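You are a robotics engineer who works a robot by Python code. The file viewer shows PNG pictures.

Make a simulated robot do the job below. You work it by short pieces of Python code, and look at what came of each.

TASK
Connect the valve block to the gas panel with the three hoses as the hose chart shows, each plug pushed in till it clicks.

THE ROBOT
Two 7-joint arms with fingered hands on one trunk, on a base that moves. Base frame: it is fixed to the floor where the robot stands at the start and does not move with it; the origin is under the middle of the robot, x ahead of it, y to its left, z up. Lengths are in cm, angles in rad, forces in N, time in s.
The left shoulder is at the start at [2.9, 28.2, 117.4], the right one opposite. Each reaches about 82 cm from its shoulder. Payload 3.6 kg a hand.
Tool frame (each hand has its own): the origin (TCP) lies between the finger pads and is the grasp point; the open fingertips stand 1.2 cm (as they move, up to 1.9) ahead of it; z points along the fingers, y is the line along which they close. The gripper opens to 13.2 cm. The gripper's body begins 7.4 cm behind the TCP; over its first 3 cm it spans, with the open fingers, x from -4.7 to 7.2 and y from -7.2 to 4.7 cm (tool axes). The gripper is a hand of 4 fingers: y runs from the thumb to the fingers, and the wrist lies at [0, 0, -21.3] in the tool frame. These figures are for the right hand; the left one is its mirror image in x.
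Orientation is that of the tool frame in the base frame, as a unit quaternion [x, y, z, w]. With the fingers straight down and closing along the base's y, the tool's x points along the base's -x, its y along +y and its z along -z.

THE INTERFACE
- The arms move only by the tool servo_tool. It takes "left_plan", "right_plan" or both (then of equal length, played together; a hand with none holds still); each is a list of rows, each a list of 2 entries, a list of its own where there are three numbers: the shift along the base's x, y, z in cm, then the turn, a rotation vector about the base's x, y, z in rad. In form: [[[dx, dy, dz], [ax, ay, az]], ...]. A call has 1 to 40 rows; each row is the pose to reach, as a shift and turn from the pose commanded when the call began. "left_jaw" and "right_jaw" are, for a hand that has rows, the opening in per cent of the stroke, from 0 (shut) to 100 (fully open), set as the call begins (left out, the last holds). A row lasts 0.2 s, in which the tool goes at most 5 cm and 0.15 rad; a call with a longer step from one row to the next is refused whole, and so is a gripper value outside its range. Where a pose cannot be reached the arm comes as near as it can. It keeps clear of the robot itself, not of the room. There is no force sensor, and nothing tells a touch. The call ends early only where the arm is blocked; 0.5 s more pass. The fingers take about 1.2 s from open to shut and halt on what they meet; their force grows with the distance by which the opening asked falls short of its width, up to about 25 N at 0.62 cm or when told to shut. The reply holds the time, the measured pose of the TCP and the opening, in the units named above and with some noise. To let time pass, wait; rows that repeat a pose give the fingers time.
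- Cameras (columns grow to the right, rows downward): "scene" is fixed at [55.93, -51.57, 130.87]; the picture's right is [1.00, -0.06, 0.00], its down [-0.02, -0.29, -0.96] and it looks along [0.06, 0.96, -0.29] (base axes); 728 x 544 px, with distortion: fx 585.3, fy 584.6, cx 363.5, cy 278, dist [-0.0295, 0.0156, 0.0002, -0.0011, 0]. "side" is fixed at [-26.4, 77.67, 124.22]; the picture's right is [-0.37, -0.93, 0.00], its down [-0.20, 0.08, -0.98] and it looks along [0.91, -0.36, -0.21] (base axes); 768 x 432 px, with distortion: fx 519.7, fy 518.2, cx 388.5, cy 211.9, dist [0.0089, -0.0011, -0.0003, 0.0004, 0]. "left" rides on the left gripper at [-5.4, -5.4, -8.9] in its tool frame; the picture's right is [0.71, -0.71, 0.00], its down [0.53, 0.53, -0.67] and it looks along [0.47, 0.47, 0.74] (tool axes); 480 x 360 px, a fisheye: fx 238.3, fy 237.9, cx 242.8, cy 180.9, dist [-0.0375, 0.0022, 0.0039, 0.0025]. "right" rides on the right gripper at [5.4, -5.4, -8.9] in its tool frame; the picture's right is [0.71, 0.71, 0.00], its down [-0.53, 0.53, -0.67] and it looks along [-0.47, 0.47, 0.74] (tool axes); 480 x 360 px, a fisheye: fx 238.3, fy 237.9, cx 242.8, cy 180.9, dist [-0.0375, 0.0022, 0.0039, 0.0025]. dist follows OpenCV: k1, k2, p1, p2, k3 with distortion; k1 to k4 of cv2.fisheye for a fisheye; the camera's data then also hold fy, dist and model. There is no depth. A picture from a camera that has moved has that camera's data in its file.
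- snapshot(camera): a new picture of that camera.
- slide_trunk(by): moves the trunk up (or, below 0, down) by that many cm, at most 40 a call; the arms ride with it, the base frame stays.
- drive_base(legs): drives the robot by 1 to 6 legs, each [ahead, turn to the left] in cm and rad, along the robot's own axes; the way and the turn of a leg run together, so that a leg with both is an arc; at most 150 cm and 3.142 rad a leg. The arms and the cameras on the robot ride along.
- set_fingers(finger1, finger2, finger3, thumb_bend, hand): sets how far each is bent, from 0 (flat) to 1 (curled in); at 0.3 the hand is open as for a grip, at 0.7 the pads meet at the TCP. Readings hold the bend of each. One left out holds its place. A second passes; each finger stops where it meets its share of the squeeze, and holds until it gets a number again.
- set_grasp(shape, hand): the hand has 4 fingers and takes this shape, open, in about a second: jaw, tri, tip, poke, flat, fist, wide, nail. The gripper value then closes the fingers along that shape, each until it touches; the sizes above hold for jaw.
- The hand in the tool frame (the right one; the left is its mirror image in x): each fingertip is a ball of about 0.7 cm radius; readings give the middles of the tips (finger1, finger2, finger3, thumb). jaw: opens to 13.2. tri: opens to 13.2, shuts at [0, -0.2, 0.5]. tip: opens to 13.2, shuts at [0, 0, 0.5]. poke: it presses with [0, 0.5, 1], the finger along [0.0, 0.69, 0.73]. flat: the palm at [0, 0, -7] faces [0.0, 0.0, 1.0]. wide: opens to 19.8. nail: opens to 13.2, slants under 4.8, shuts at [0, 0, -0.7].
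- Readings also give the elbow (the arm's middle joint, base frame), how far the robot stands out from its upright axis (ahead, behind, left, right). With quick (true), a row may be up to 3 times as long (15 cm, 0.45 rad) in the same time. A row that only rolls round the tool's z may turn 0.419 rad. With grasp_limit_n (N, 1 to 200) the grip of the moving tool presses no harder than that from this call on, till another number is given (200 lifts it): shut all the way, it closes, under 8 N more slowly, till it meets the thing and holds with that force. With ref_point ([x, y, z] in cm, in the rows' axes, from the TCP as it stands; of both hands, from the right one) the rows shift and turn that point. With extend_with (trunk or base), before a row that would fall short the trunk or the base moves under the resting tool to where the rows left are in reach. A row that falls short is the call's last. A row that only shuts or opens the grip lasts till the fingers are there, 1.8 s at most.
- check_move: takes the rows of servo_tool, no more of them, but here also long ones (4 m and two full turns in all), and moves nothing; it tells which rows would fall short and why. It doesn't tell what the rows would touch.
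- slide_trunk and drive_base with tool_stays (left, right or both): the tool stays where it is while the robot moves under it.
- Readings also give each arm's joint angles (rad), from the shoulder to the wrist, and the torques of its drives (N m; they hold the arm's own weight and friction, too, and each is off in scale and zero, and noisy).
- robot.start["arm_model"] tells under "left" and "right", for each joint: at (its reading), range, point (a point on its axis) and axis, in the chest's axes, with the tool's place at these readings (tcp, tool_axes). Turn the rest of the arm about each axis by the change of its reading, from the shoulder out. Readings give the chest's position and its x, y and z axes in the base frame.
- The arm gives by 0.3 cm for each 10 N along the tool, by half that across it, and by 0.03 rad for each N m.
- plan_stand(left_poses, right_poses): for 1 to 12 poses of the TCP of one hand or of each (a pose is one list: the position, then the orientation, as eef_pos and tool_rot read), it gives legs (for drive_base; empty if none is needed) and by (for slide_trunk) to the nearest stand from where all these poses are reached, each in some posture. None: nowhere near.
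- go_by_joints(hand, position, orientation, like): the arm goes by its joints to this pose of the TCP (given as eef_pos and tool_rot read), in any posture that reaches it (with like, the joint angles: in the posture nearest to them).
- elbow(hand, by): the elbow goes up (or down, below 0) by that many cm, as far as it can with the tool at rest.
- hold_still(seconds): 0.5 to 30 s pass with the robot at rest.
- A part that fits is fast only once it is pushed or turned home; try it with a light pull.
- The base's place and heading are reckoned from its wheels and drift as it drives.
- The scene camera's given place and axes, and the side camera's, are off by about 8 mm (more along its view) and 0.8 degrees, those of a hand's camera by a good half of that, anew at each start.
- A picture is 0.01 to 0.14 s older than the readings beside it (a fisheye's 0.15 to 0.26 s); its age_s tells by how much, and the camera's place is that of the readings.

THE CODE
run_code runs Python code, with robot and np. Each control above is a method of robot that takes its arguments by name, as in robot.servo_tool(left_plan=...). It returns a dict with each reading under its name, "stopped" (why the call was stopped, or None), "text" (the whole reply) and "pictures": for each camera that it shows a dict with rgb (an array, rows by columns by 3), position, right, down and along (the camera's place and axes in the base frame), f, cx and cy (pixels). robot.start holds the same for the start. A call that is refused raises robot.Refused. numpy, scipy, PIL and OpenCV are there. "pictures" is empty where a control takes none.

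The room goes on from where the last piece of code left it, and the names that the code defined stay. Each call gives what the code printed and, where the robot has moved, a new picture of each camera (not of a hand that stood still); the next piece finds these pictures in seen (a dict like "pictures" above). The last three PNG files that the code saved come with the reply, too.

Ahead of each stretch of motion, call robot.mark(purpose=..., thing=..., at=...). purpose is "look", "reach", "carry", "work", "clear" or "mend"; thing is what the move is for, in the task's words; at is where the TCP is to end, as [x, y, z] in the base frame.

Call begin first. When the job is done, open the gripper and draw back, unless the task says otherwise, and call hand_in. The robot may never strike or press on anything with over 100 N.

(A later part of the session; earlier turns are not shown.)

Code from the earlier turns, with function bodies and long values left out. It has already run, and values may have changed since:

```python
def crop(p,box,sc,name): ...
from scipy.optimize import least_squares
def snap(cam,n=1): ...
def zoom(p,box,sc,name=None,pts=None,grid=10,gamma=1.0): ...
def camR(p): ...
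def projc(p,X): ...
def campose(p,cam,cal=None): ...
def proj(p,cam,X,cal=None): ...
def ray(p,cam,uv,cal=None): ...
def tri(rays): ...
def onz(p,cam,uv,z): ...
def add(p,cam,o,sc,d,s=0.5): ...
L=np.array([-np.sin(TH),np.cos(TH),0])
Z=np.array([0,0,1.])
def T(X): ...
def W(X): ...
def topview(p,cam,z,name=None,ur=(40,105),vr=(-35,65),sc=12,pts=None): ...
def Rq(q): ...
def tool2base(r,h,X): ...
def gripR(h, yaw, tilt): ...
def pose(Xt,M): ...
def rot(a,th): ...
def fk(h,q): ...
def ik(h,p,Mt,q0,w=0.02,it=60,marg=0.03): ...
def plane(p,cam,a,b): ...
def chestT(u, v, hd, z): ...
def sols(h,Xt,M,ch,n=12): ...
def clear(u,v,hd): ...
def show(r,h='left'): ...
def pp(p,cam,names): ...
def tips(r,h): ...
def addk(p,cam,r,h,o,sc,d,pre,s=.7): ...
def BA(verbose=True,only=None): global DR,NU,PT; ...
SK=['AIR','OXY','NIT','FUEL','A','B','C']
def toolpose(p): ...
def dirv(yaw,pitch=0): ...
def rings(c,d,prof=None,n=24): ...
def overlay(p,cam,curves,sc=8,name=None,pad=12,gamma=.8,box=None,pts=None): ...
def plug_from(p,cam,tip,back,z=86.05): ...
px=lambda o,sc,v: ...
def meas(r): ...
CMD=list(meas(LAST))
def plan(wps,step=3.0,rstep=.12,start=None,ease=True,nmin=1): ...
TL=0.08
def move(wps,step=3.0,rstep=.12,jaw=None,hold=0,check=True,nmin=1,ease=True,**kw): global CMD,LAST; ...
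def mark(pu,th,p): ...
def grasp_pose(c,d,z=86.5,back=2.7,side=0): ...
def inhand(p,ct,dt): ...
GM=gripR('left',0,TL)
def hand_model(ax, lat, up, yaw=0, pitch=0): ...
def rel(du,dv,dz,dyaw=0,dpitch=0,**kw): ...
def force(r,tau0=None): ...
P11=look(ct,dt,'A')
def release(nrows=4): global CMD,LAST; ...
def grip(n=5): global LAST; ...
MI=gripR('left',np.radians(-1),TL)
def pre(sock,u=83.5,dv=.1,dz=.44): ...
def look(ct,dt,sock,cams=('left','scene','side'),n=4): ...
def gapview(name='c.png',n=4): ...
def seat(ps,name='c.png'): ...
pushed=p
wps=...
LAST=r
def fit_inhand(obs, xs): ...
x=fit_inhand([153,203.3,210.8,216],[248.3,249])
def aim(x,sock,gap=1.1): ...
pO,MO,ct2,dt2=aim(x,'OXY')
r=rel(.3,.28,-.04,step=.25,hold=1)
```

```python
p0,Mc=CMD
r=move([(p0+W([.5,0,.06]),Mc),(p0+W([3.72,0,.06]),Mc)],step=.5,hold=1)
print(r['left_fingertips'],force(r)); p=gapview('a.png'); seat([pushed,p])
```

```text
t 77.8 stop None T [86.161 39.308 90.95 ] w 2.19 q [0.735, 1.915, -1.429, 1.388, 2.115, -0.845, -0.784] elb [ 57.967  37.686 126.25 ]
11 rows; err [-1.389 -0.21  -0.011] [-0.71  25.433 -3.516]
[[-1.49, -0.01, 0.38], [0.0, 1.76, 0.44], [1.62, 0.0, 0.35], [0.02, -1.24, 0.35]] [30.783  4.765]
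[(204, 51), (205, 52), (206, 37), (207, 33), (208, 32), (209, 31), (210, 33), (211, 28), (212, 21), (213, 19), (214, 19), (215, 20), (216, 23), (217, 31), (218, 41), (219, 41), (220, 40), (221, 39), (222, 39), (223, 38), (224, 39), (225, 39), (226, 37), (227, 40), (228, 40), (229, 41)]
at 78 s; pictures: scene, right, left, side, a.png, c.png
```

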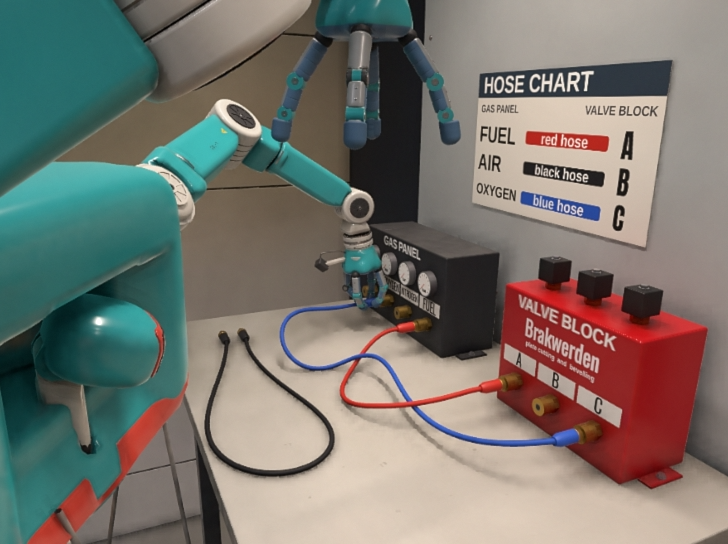

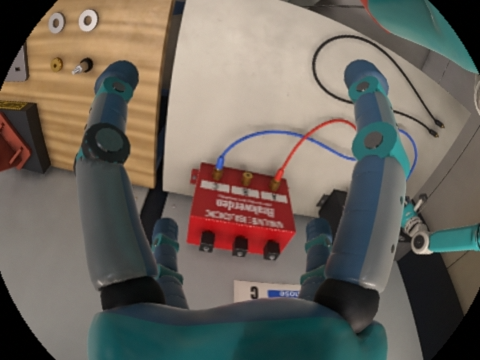

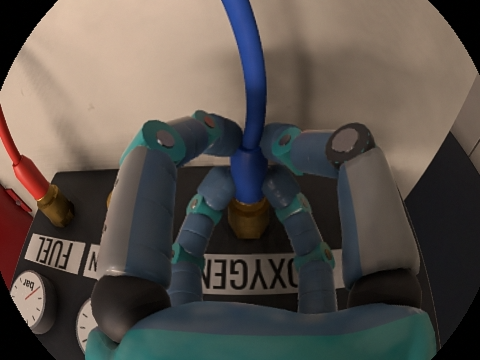

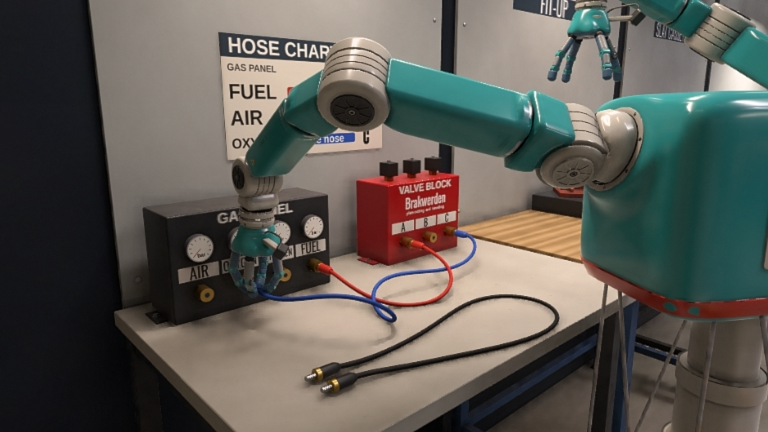

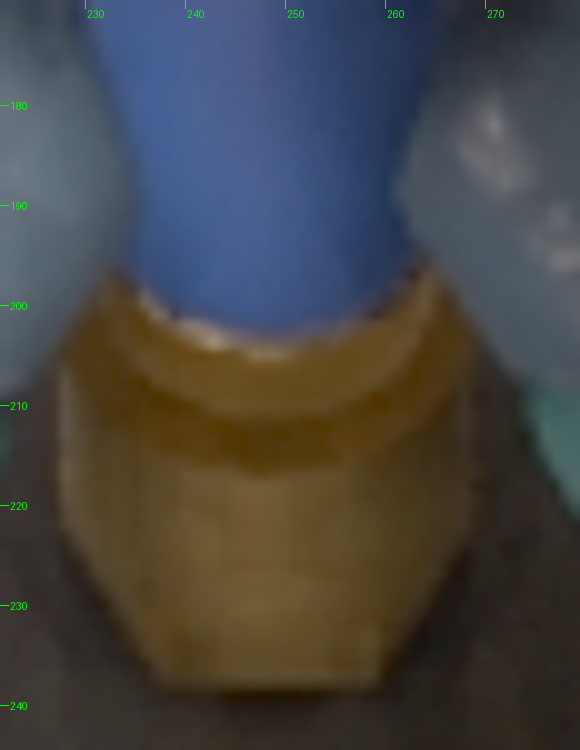

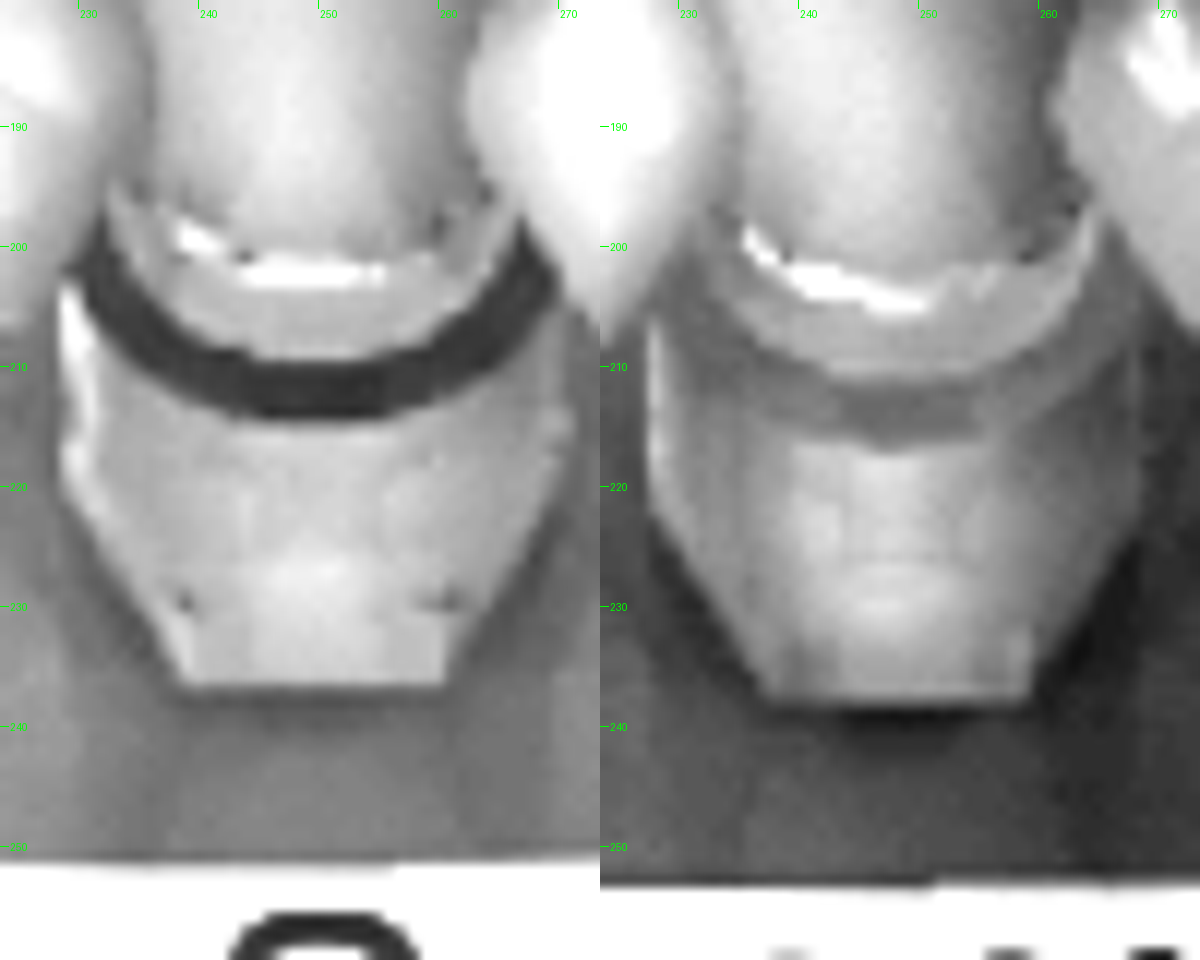

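```python
pushed=p
mark('work','light pull on blue hose plug in OXYGEN',CMD[0]+W([-2,0,0]))
r=rel(-2.0,0,0,step=.6,hold=1)
print(r['left_fingertips'],force(r)); p=gapview('a.png'); seat([pushed,p])
Pq={c:snap(c,5) for c in ['scene','side']}
topview(Pq['side'],'side',85.7,'b.png',ur=(42,98),vr=(-25,55),sc=14,pts=[T(PT[n]) for n in SK])
zoom(Pq['side'],(295,350,375,405),12,'a.png',gamma=.8)
```

```text
t 79.4 stop None T [86.025 39.315 91.   ] w 2.14 q [0.719, 1.955, -1.435, 1.45, 2.115, -0.785, -0.768] elb [ 57.126  38.209 127.08 ]
7 rows; err [ 0.475 -0.202  0.039] [-0.917 -5.25   0.367]
[[-1.38, -0.07, 0.39], [0.0, 1.76, 0.44], [1.6, 0.0, 0.43], [0.02, -1.24, 0.35]] [-5.901  0.535]
[(204, 47), (205, 65), (206, 43), (207, 36), (208, 36), (209, 37), (210, 39), (211, 30), (212, 21), (213, 20), (214, 21), (215, 20), (216, 27), (217, 42), (218, 42), (219, 42), (220, 42), (221, 42), (222, 42), (223, 43), (224, 44), (225, 43), (226, 40), (227, 38), (228, 40), (229, 39)]
at 79 s; pictures: scene, right, side, c.png, b.png, a.png
```

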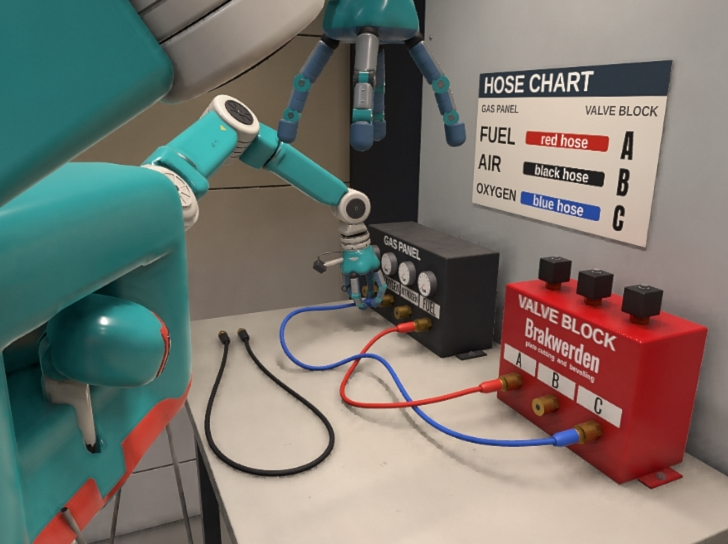

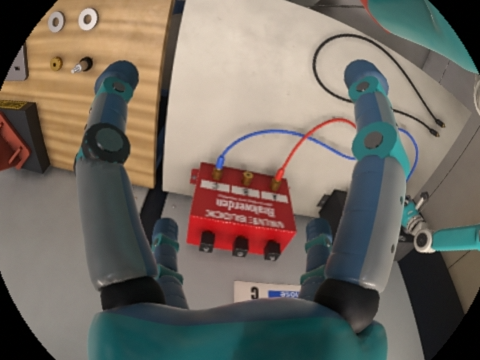

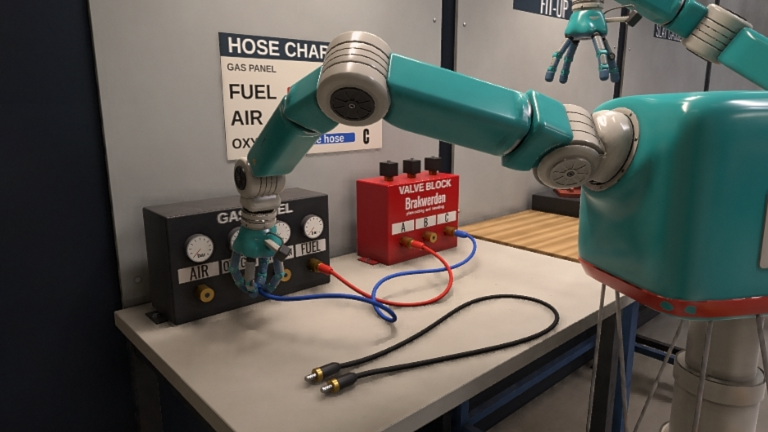

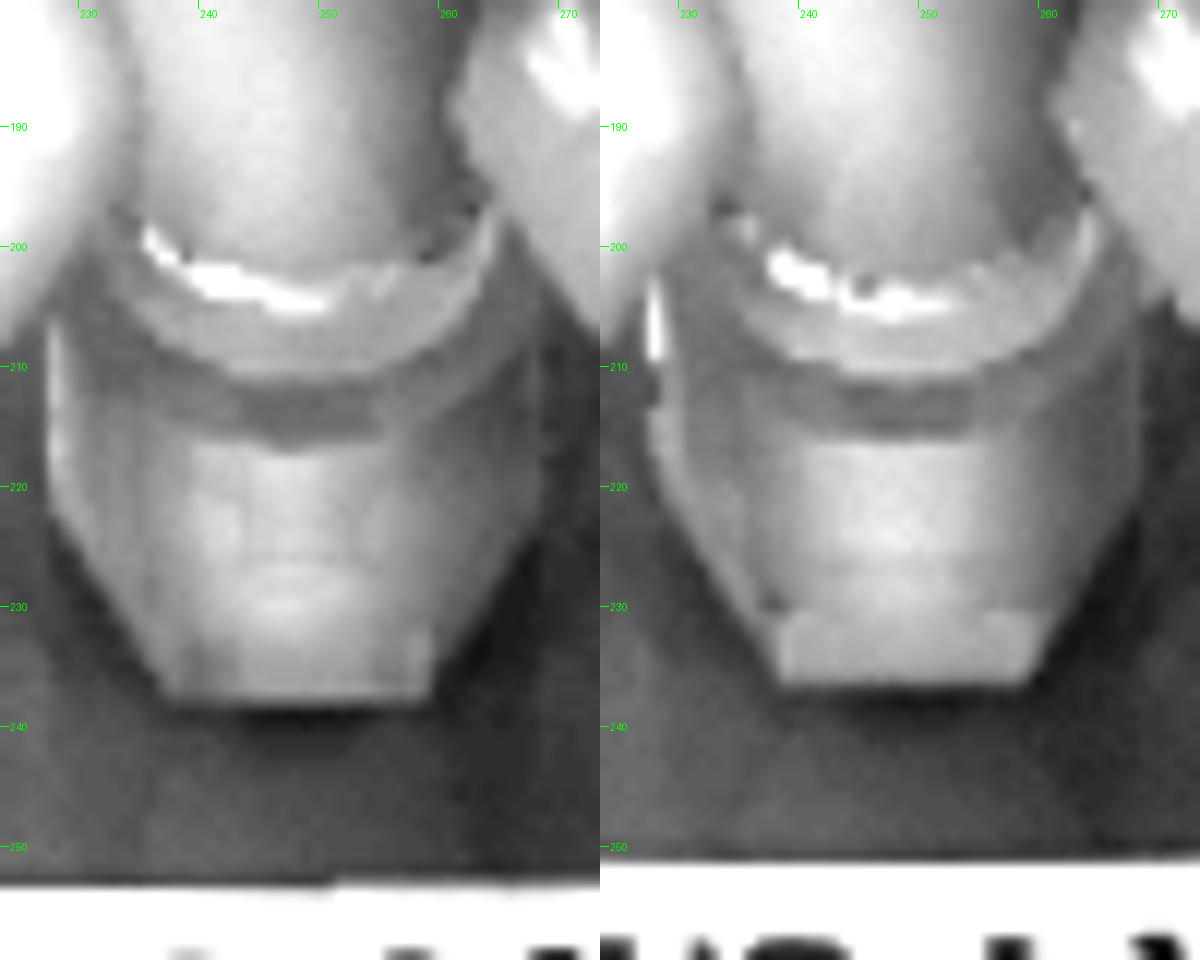

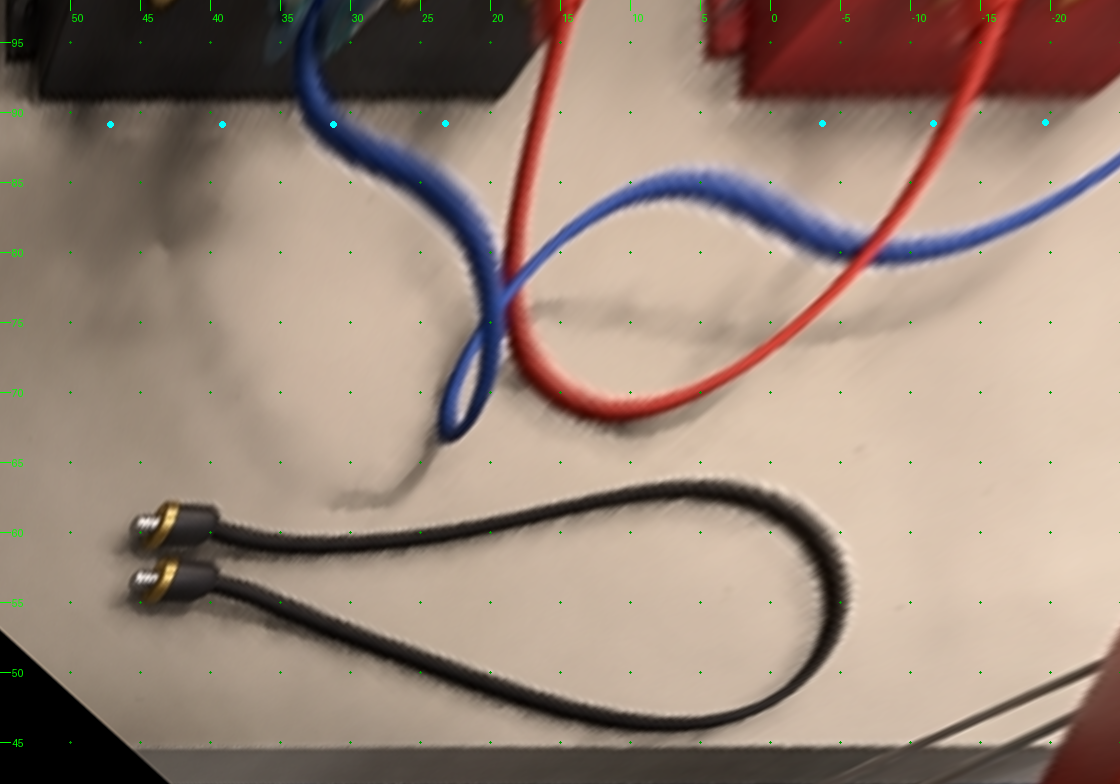

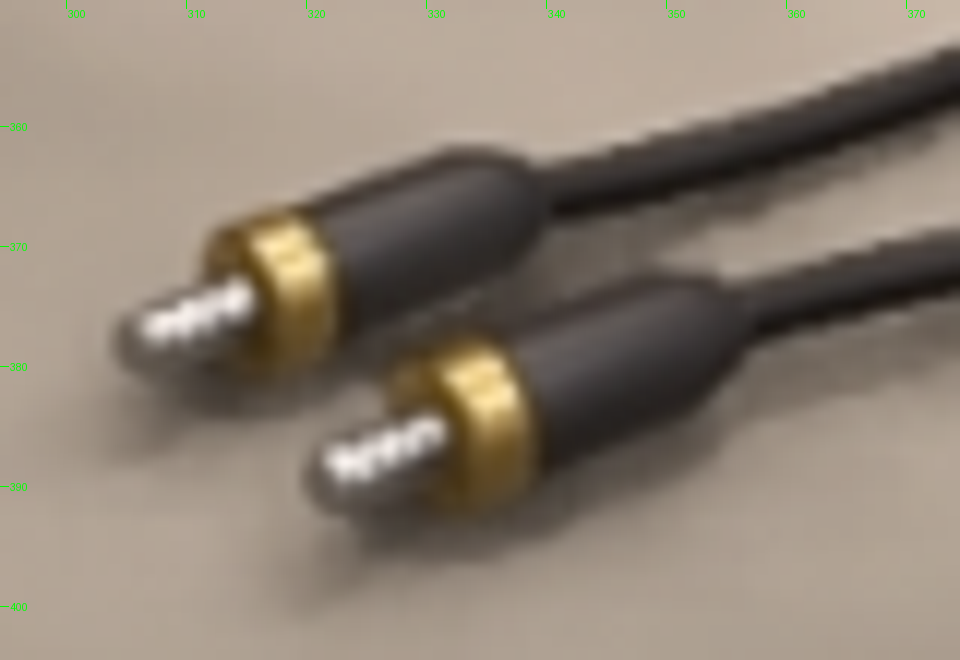

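```python
c_ki,d_ki=plug_from(Pq['side'],'side',px((295,350),12,(150,343)),px((295,350),12,(530,195)),86.0)
c_ko,d_ko=plug_from(Pq['side'],'side',px((295,350),12,(340,477)),px((295,350),12,(740,315)),86.0)
def mask_blue(p):
    a=p['rgb'].astype(int); return (a[...,2]>a[...,0]+35)&(a[...,2]>a[...,1]+25)
from scipy.ndimage import distance_transform_edt as edt
D=edt(mask_blue(Pq['side']))
for uv in [(330,308),(310,308),(295,311),(284,323),(282,337),(287,352),(300,364),(315,368),(335,364)]:
    t,v=ray(Pq['scene'],'scene',uv); X=t+np.outer(np.arange(85,135,.2),v); X=X[X[:,2]>85.3]
    q=proj(Pq['side'],'side',X).round().astype(int); ok=D[q[:,1].clip(0,431),q[:,0].clip(0,767)]>1.3
    print(uv,T(X[ok])[::6].round(1).tolist())
g,Mg=grasp_pose(c_ki,dirv(np.radians(90)),z=86.5,back=2.72,side=-.05)
for n_,pp_,M_ in [('ki',g,Mg),('ko',)+grasp_pose(c_ko,dirv(np.radians(90)))]:
    c_,C_=np.array(LAST['chest position']),np.array(LAST['chest axes']).T
    s=[q for q in sols('left',T(pp_),M_,(c_,C_),40) if q[5]<0.3 and q[4]>0]
    for q in sorted(s,key=lambda q:q[5])[::2]: print(n_,q,T(C_@fk('left',q)[2][3]+c_))
p0=CMD[0]
w1=[(p0+W([-1.2,0,3.6]),CMD[1]),(W([78,42,97]),gripR('left',np.radians(20),TL)),(W([63,42,95]),gripR('left',np.radians(82),TL)),(g+[0,0,3.2],Mg)]
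w2=[(g,Mg),(g+[0,0,4],Mg),(W([66,28,102]),gripR('left',np.radians(60),TL)),(W([76,2,103]),gripR('left',np.radians(10),TL)),(pre('B'),MI)]
print(robot.check_move(left_plan=plan(w1+w2,5,.2))['text'])
```

```text
len 5.380991100332534 yaw 87.8456954501446 collar [60.021 44.188 86.   ]
len 5.539065092367477 yaw 87.13267122708135 collar [56.145 44.226 86.   ]
(330, 308) [[77.2, 38.0, 90.9]]
(310, 308) [[72.2, 36.0, 92.2]]
(295, 311) [[61.2, 11.5, 101.2], [68.3, 33.7, 92.9]]
(284, 323) [[59.2, 10.5, 99.9]]
(282, 337) [[58.9, 11.0, 97.6], [64.1, 28.7, 90.0]]
(287, 352) [[64.3, 26.4, 87.9]]
(300, 364) []
(315, 368) [[68.3, 22.6, 85.7]]
(335, 364) [[64.5, 3.6, 95.2]]
ki [-0.686  0.561  0.985  2.122  0.909 -1.949  0.768] [32.689 37.682 98.561]
ki [-0.707  0.575  0.974  2.121  0.927 -1.928  0.785] [32.476 38.078 99.138]
ki [-0.781  0.629  0.935  2.118  0.989 -1.847  0.845] [ 31.828  39.483 101.384]
ki [-1.103  0.892  0.806  2.104  1.204 -1.461  1.04 ] [ 31.796  43.932 112.263]
ki [-0.073  2.29  -1.39   2.138  2.314 -0.125  0.66 ] [ 54.846  34.644 135.742]
ki [-0.303  2.312 -1.227  2.134  0.056  0.088  2.972] [ 56.819  33.137 135.725]
ki [-0.415  2.329 -1.152  2.131  0.575  0.104  2.481] [ 57.837  32.302 135.616]
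ko [-0.734  0.442  1.053  2.206  0.893 -1.971  0.692] [29.238 35.747 97.84 ]
ko [-0.764  0.461  1.035  2.205  0.918 -1.94   0.718] [28.862 36.325 98.689]
ko [-0.878  0.536  0.97   2.201  1.003 -1.817  0.807] [ 27.779  38.393 102.112]
ko [-1.048  0.666  0.886  2.194  1.11  -1.616  0.921] [ 27.227  41.088 107.829]
ko [-1.079  0.692  0.873  2.192  1.127 -1.577  0.94 ] [ 27.275  41.516 108.94 ]
ko [-1.107  0.715  0.862  2.191  1.142 -1.543  0.955] [ 27.357  41.871 109.925]
ko [ 1.065  2.488 -2.252  2.194  1.457 -0.549  1.143] [ 41.329  40.248 132.59 ]
ko [ 0.16   2.308 -1.679  2.219  1.728 -0.091  1.126] [ 52.299  35.801 136.139]
ko [-0.073  2.306 -1.508  2.219  0.177  0.017  2.73 ] [ 54.448  34.552 136.148]
left hand would fall short: row 14, 15, 16, 17 (row 14: joint 2 at its end (1 is at the shoulder); short by 3.2 cm and 0.087 rad; another posture of the arm reaches the last pose; with extend_with the robot looks for a place from which the rows are in reach)
left fingertips at the last pose, as now bent (base frame): [[81.9, 16.7, 90.4], [84.1, 17.2, 90.6], [83.2, 19.4, 90.6], [81.3, 18.5, 90.5]]
at 79 s; pictures: scene, side
```

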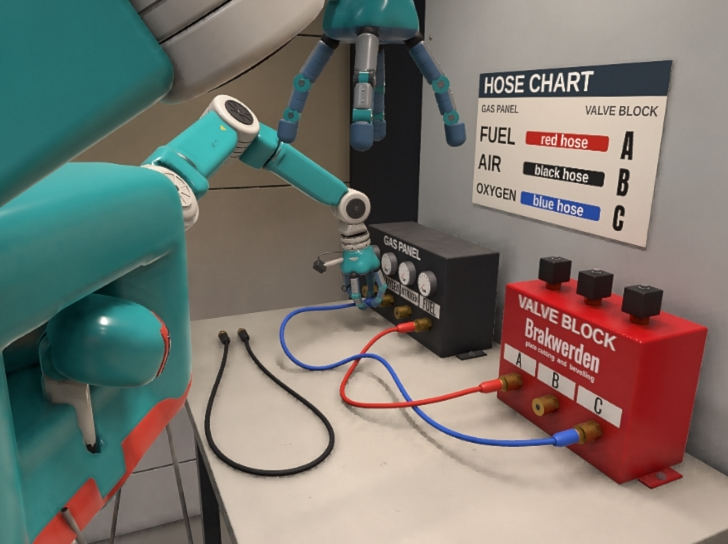

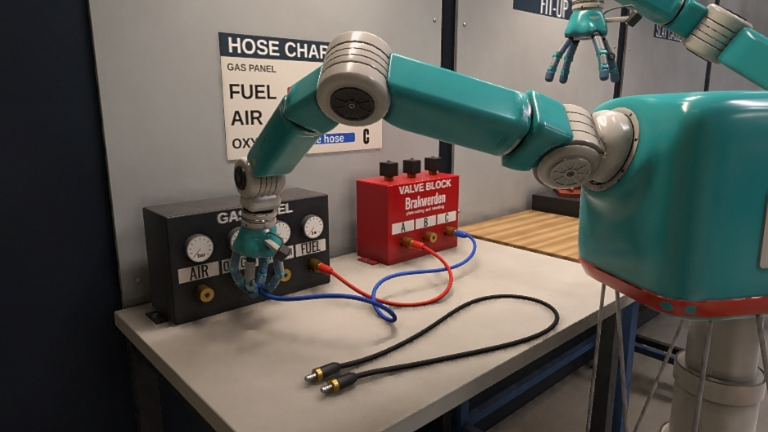

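```python
g,Mg=grasp_pose(c_ki,dirv(np.radians(88.5)),z=86.5,back=2.72,side=-.05)
w1=[(p0+W([-1.2,0,3.6]),CMD[1]),(W([78,43,96]),gripR('left',np.radians(20),TL)),(W([65,43.5,93]),gripR('left',np.radians(78),TL)),(g+[0,0,3.2],Mg)]
print(robot.check_move(left_plan=plan(w1+[(g,Mg)],3,.13))['text'])
for nm,w2 in dict(a=[(g+[0,0,3],Mg),(W([68,42,96.5]),gripR('left',np.radians(75),TL)),(W([76,30,99]),gripR('left',np.radians(45),TL)),(W([78,5,99]),gripR('left',np.radians(10),TL))],
   b=[(g+[0,0,3],Mg),(W([64,41,95]),gripR('left',np.radians(80),TL)),(W([73,28,98]),gripR('left',np.radians(45),TL)),(W([78,5,98]),gripR('left',np.radians(10),TL))]).items():
    print(nm,robot.check_move(left_plan=plan(w1+[(g,Mg)]+w2+[(pre('B'),MI)],4.2,.18))['text'])
gk,Mk=grasp_pose(c_ko,dirv(np.radians(88)))
print(robot.check_move(left_plan=plan(w1[:3]+[(gk+[0,0,3.2],Mk),(gk,Mk),(gk+[0,0,3],Mk),(W([65,47,93]),gripR('left',np.radians(60),TL)),(pre('AIR',80)+[0,0,1],MI),(pre('AIR',87.5),MI)],4.2,.18))['text'])
```

```text
every row is in reach
left fingertips at the last pose, as now bent (base frame): [[43.3, 59.0, 85.9], [42.9, 61.2, 86.1], [40.6, 60.3, 86.1], [41.5, 58.4, 86.0]]
a every row is in reach
left fingertips at the last pose, as now bent (base frame): [[81.9, 16.7, 90.4], [84.1, 17.2, 90.6], [83.2, 19.4, 90.6], [81.3, 18.5, 90.5]]
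b every row is in reach
left fingertips at the last pose, as now bent (base frame): [[81.9, 16.7, 90.4], [84.1, 17.2, 90.6], [83.2, 19.4, 90.6], [81.3, 18.5, 90.5]]
every row is in reach
left fingertips at the last pose, as now bent (base frame): [[65.2, 73.2, 90.4], [67.5, 73.7, 90.6], [66.5, 75.9, 90.6], [64.7, 75.0, 90.4]]
at 79 s; pictures: scene, side
```

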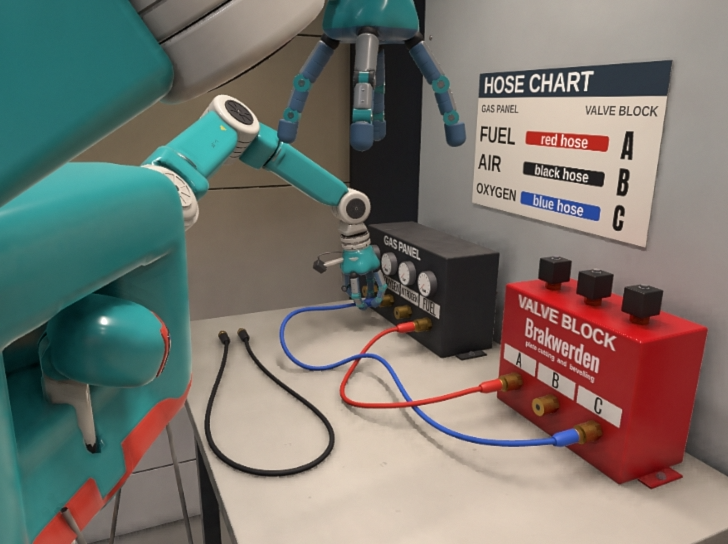

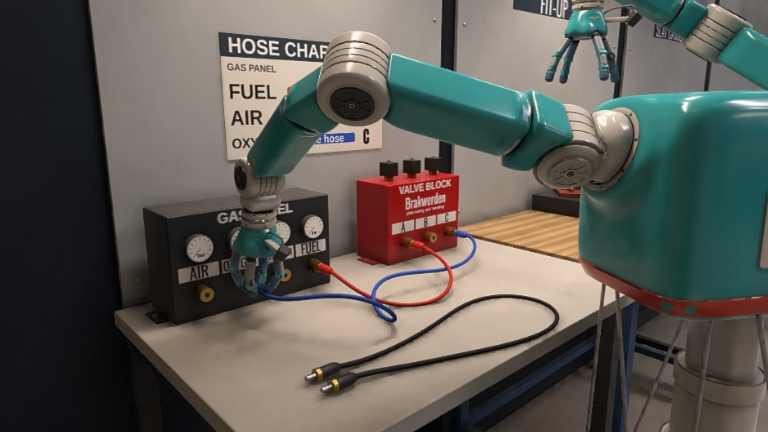

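```python
mark('clear','blue hose plug in OXYGEN',CMD[0]+W([-2,0,5]))
r=release(2)
mark('reach','black hose plug',g)
p0=CMD[0]
w1[0]=(p0+W([-1.2,0,3.6]),CMD[1])
r=move(w1,step=3,rstep=.13,hold=1,jaw=35.5)
Pq={c:snap(c,4) for c in ['left']}
overlay(Pq['left'],'left',rings(c_ki,d_ki),6,'a.png',box=[160,60,340,230],gamma=.6)
print(T(toolpose(Pq['left'])[0]),r['left_fingertips'])
```

```text
t 80.3 stop None T [85.827 39.474 90.95 ] w 5.2 q [0.719, 1.953, -1.435, 1.445, 2.115, -0.792, -0.771] elb [ 57.646  38.146 126.94 ]
[[-3.24, -0.05, 0.49], [0.05, 3.32, 0.52], [3.21, 0.0, 0.51], [0.06, -3.34, 0.54]]
t 84.1 stop None T [60.19  41.257 89.64 ] w 4.66 q [0.225, 2.391, -1.583, 2.169, 2.162, -0.276, 0.719] elb [ 50.664  35.083 137.86 ]
18 rows; err [ 0.192 -0.17  -0.06 ] [-1.739  0.947 -2.163]
box [160, 60, 340, 230] sc 6
[60.003 41.448 89.768] [[-2.99, 0.0, 0.55], [-0.08, 2.97, 0.55], [3.0, 0.01, 0.46], [0.01, -2.97, 0.55]]
at 84 s; pictures: scene, left, side, a.png
```

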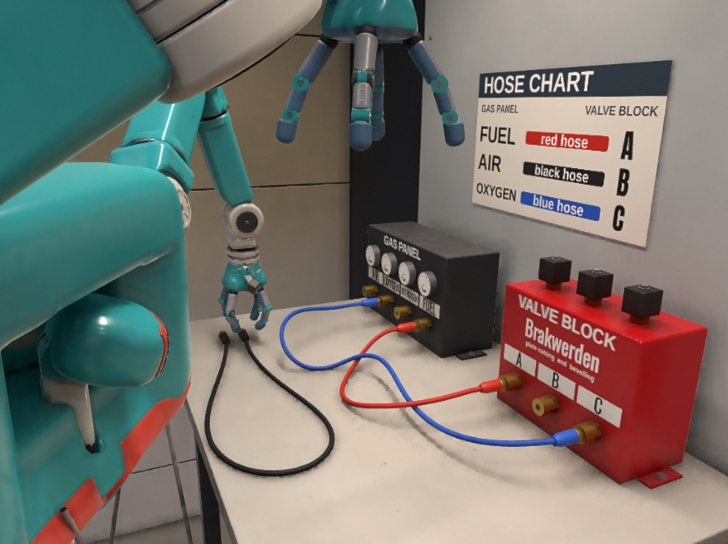

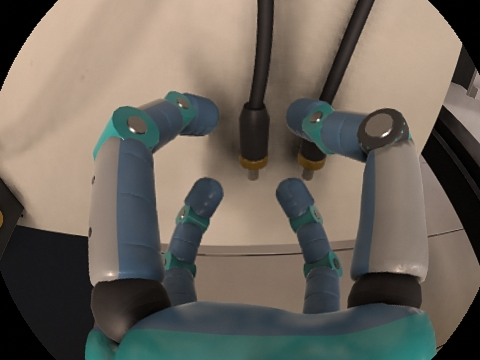

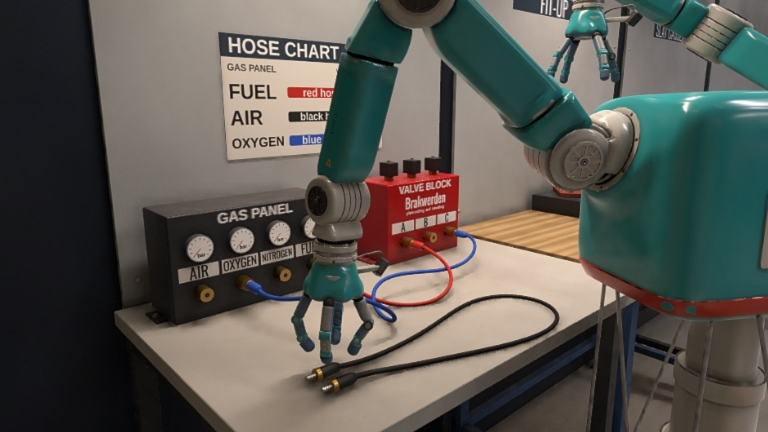

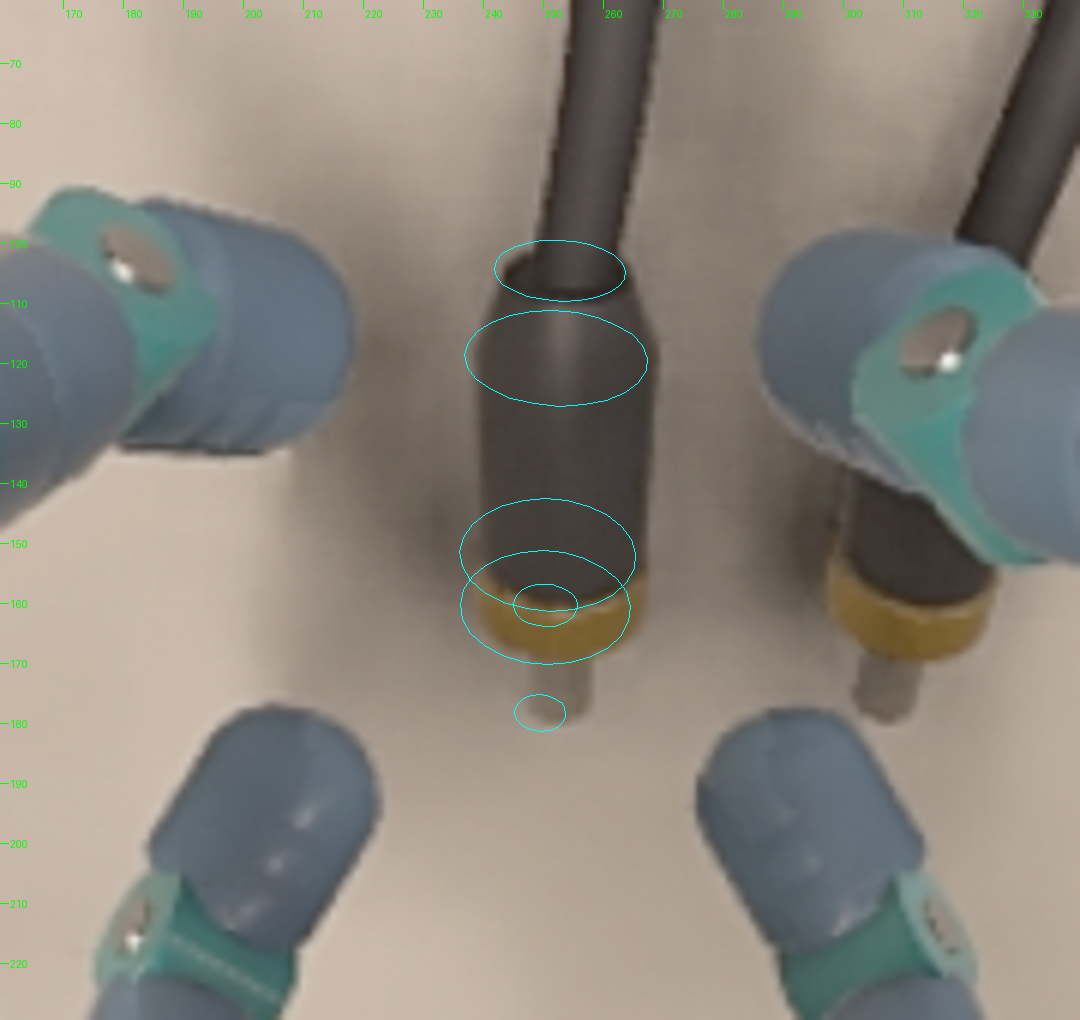

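```python
g,Mg=grasp_pose(c_ki+W([-.25,-.05,0]),dirv(np.radians(89)),z=86.42,back=2.72,side=-.05)
r=move([(g+[0,0,1.8],Mg),(g,Mg)],step=1.3)
zoom(snap('left',2),(160,80,340,240),4,'b.png',gamma=.7)
r=grip(8)
zoom(snap('left',3),(180,90,320,240),6,'a.png',gamma=.6)
```

```text
t 85.4 stop None T [59.844 41.214 86.55 ] w 4.69 q [0.079, 2.288, -1.504, 2.145, 2.07, -0.168, 0.848] elb [ 53.379  35.478 135.53 ]
5 rows; err [ 0.071 -0.163  0.13 ] [-2.832 -1.142 -0.773]
t 87.3 stop None T [59.93  41.246 86.37 ] w 2.16 q [0.075, 2.286, -1.501, 2.145, 2.066, -0.166, 0.852] elb [ 53.491  35.319 135.84 ]
[[-1.34, 0.0, 0.46], [-0.03, 1.73, 0.47], [1.75, -0.07, 0.42], [0.03, -1.34, 0.47]] [0.67, 0.64, 0.64, 0.64]
at 87 s; pictures: scene, left, side, b.png, a.png
```

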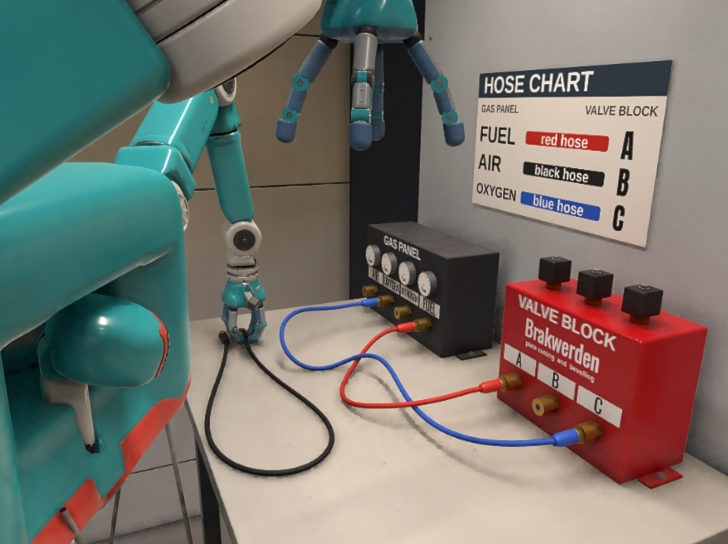

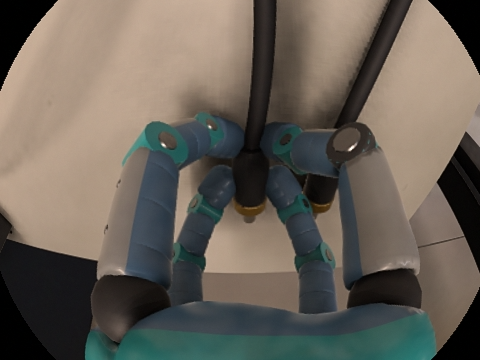

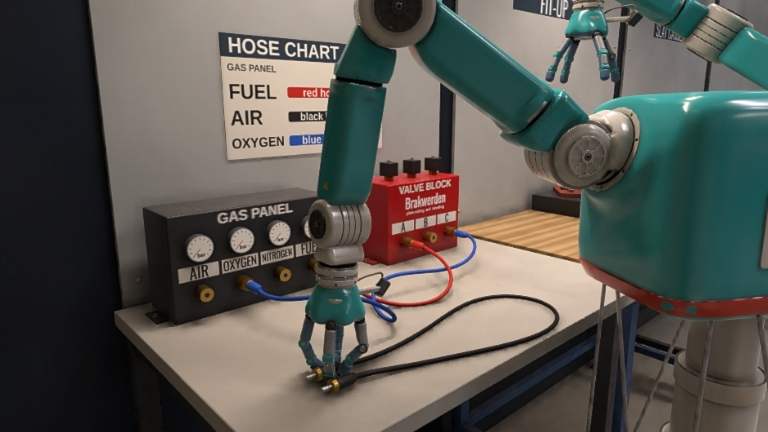

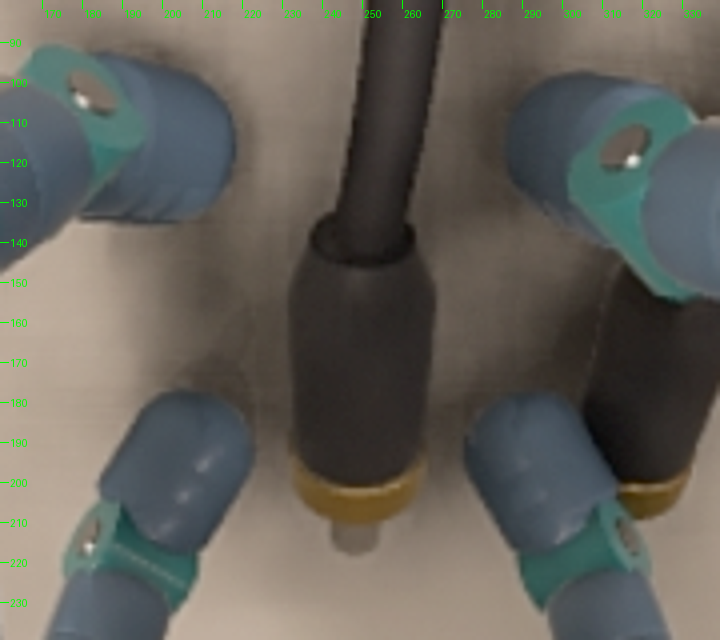

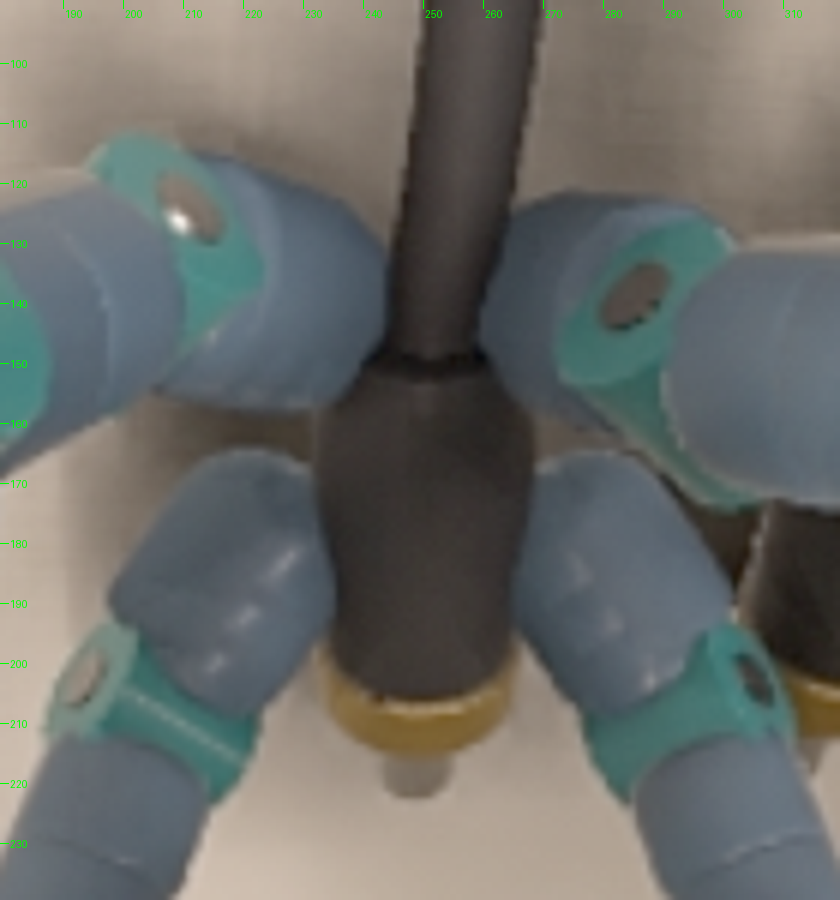

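```python
mark('carry','black hose plug to B',pre('B'))
wps=[(g+[0,0,3],Mg),(W([63,38,95]),gripR('left',np.radians(78),TL)),(W([68,25,98]),gripR('left',np.radians(48),TL)),(W([74,4,99]),gripR('left',np.radians(12),TL)),(W([78.5,-9.5,95.5]),gripR('left',np.radians(0),TL)),(pre('B',81.5)+[0,0,.5],MI)]
r=move(wps,step=3,rstep=.12,hold=1)
if r:
    p=snap('left',4); zoom(p,(215,135,285,250),9,'a.png',gamma=.55); print(r['left_fingertips'],force(r))
    topview(snap('side',2),'side',85.7,'b.png',ur=(38,98),vr=(-25,55),sc=14,pts=[T(PT[n]) for n in SK])
```

```text
t 93.0 stop None T [ 81.525 -11.743  91.32 ] w 2.11 q [1.028, 0.892, -0.902, 1.646, 1.236, -1.662, 0.588] elb [ 72.024  16.331 110.5  ]
26 rows; err [-0.004 -0.149 -0.177] [1.734 0.357 1.409]
[[-1.29, 0.03, 0.32], [-0.03, 1.73, 0.47], [1.75, -0.07, 0.42], [-0.03, -1.33, 0.39]] [0.165 0.412]
at 93 s; pictures: scene, left, side, a.png, b.png
```

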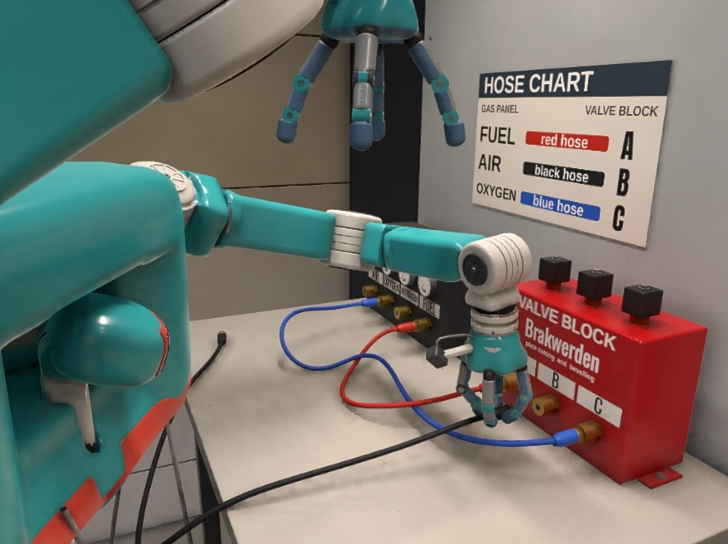

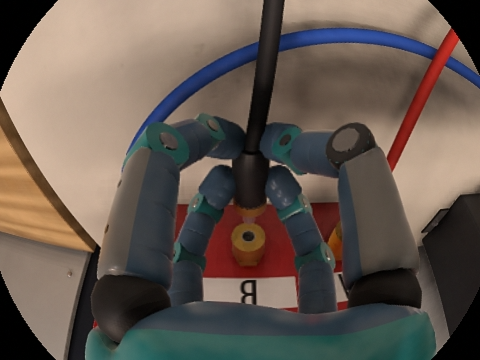

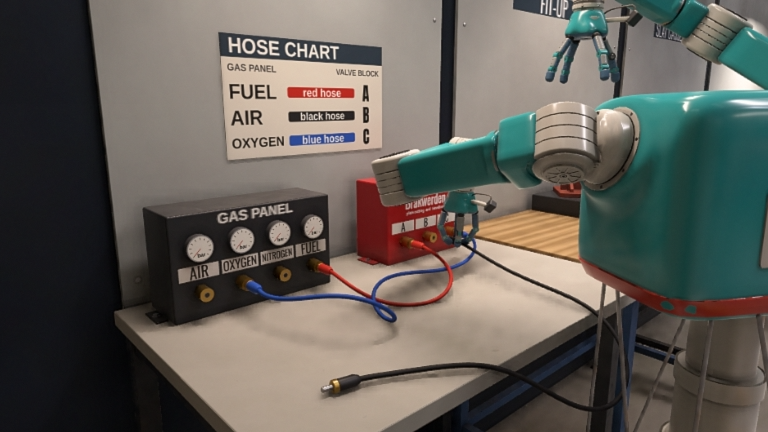

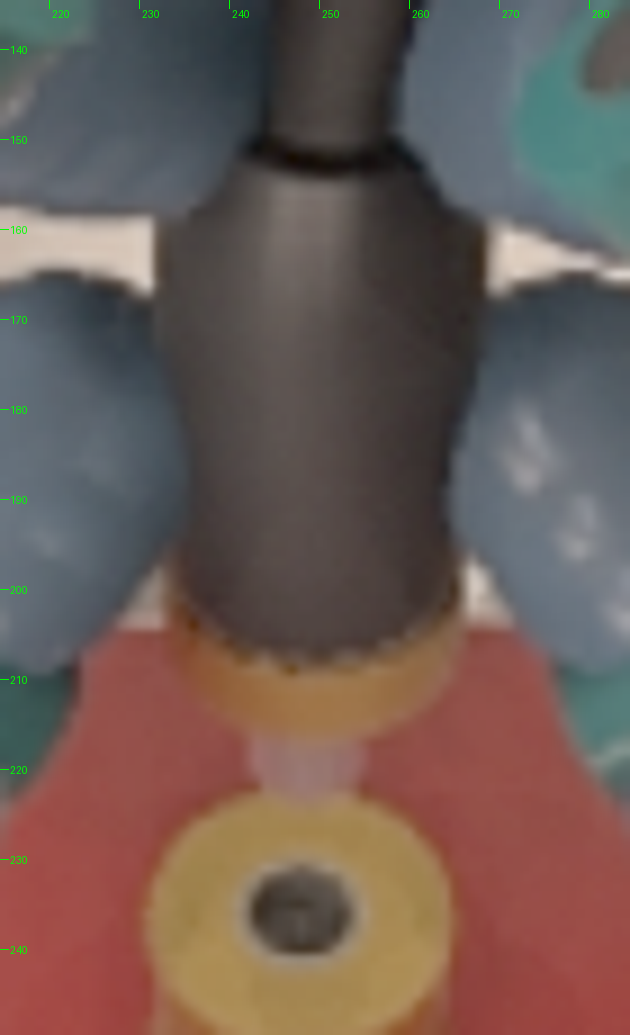

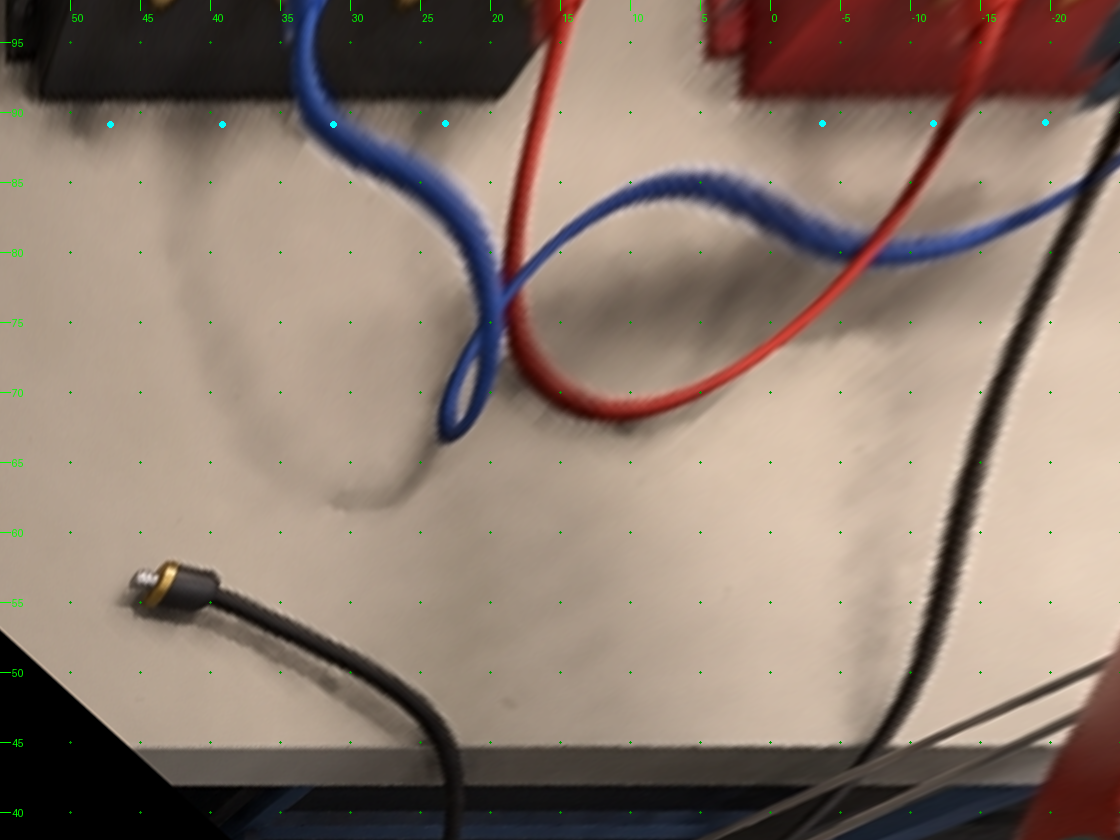

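```python
x=fit_inhand([154.3,208.3,216.8,223.5],[250.5,248.7])
pB,MB,ct2,dt2=aim(x,'B',gap=1.0); pB=pB+W([0,.06,0]); print(T(pB),T(CMD[0]))
ko_ref=snap('side',3)
r=move([(pB,MB)],step=.7,hold=1)
Pq=look(ct2,dt2,'B'); print(r['left_fingertips'],force(r))
print(np.abs(Pq['side']['rgb'][365:400,315:375].astype(int)-ko_ref['rgb'][365:400,315:375]).max())
```

```text
in hand [ 2.755 -0.079 -0.28   0.469 -1.458] [-0.252  1.056 -0.715 -0.125  0.001  0.     0.103]
[ 83.738 -11.591  90.767] [ 81.529 -11.594  91.497]
t 94.6 stop None T [ 83.825 -11.835  90.6  ] w 2.11 q [1.038, 0.876, -0.911, 1.56, 1.206, -1.628, 0.534] elb [ 71.989  15.427 110.36 ]
7 rows; err [ 0.087 -0.243 -0.167] [-0.054  4.937  0.345]
tcp [ 83.899 -11.706  90.628] [ 83.825 -11.835  90.6  ] tip [ 88.322 -11.866  90.381] dir [ 1.     0.001 -0.005] socket [ 89.199 -11.694  90.557]
box [210, 115, 289, 266] sc 7
box [486, 387, 553, 432] sc 14
box [419, 222, 465, 255] sc 14
[[-1.29, 0.03, 0.32], [-0.03, 1.73, 0.47], [1.75, -0.07, 0.42], [-0.03, -1.33, 0.39]] [0.39  0.194]
42
at 95 s; pictures: scene, left, side, a.png, b.png, c.png
```

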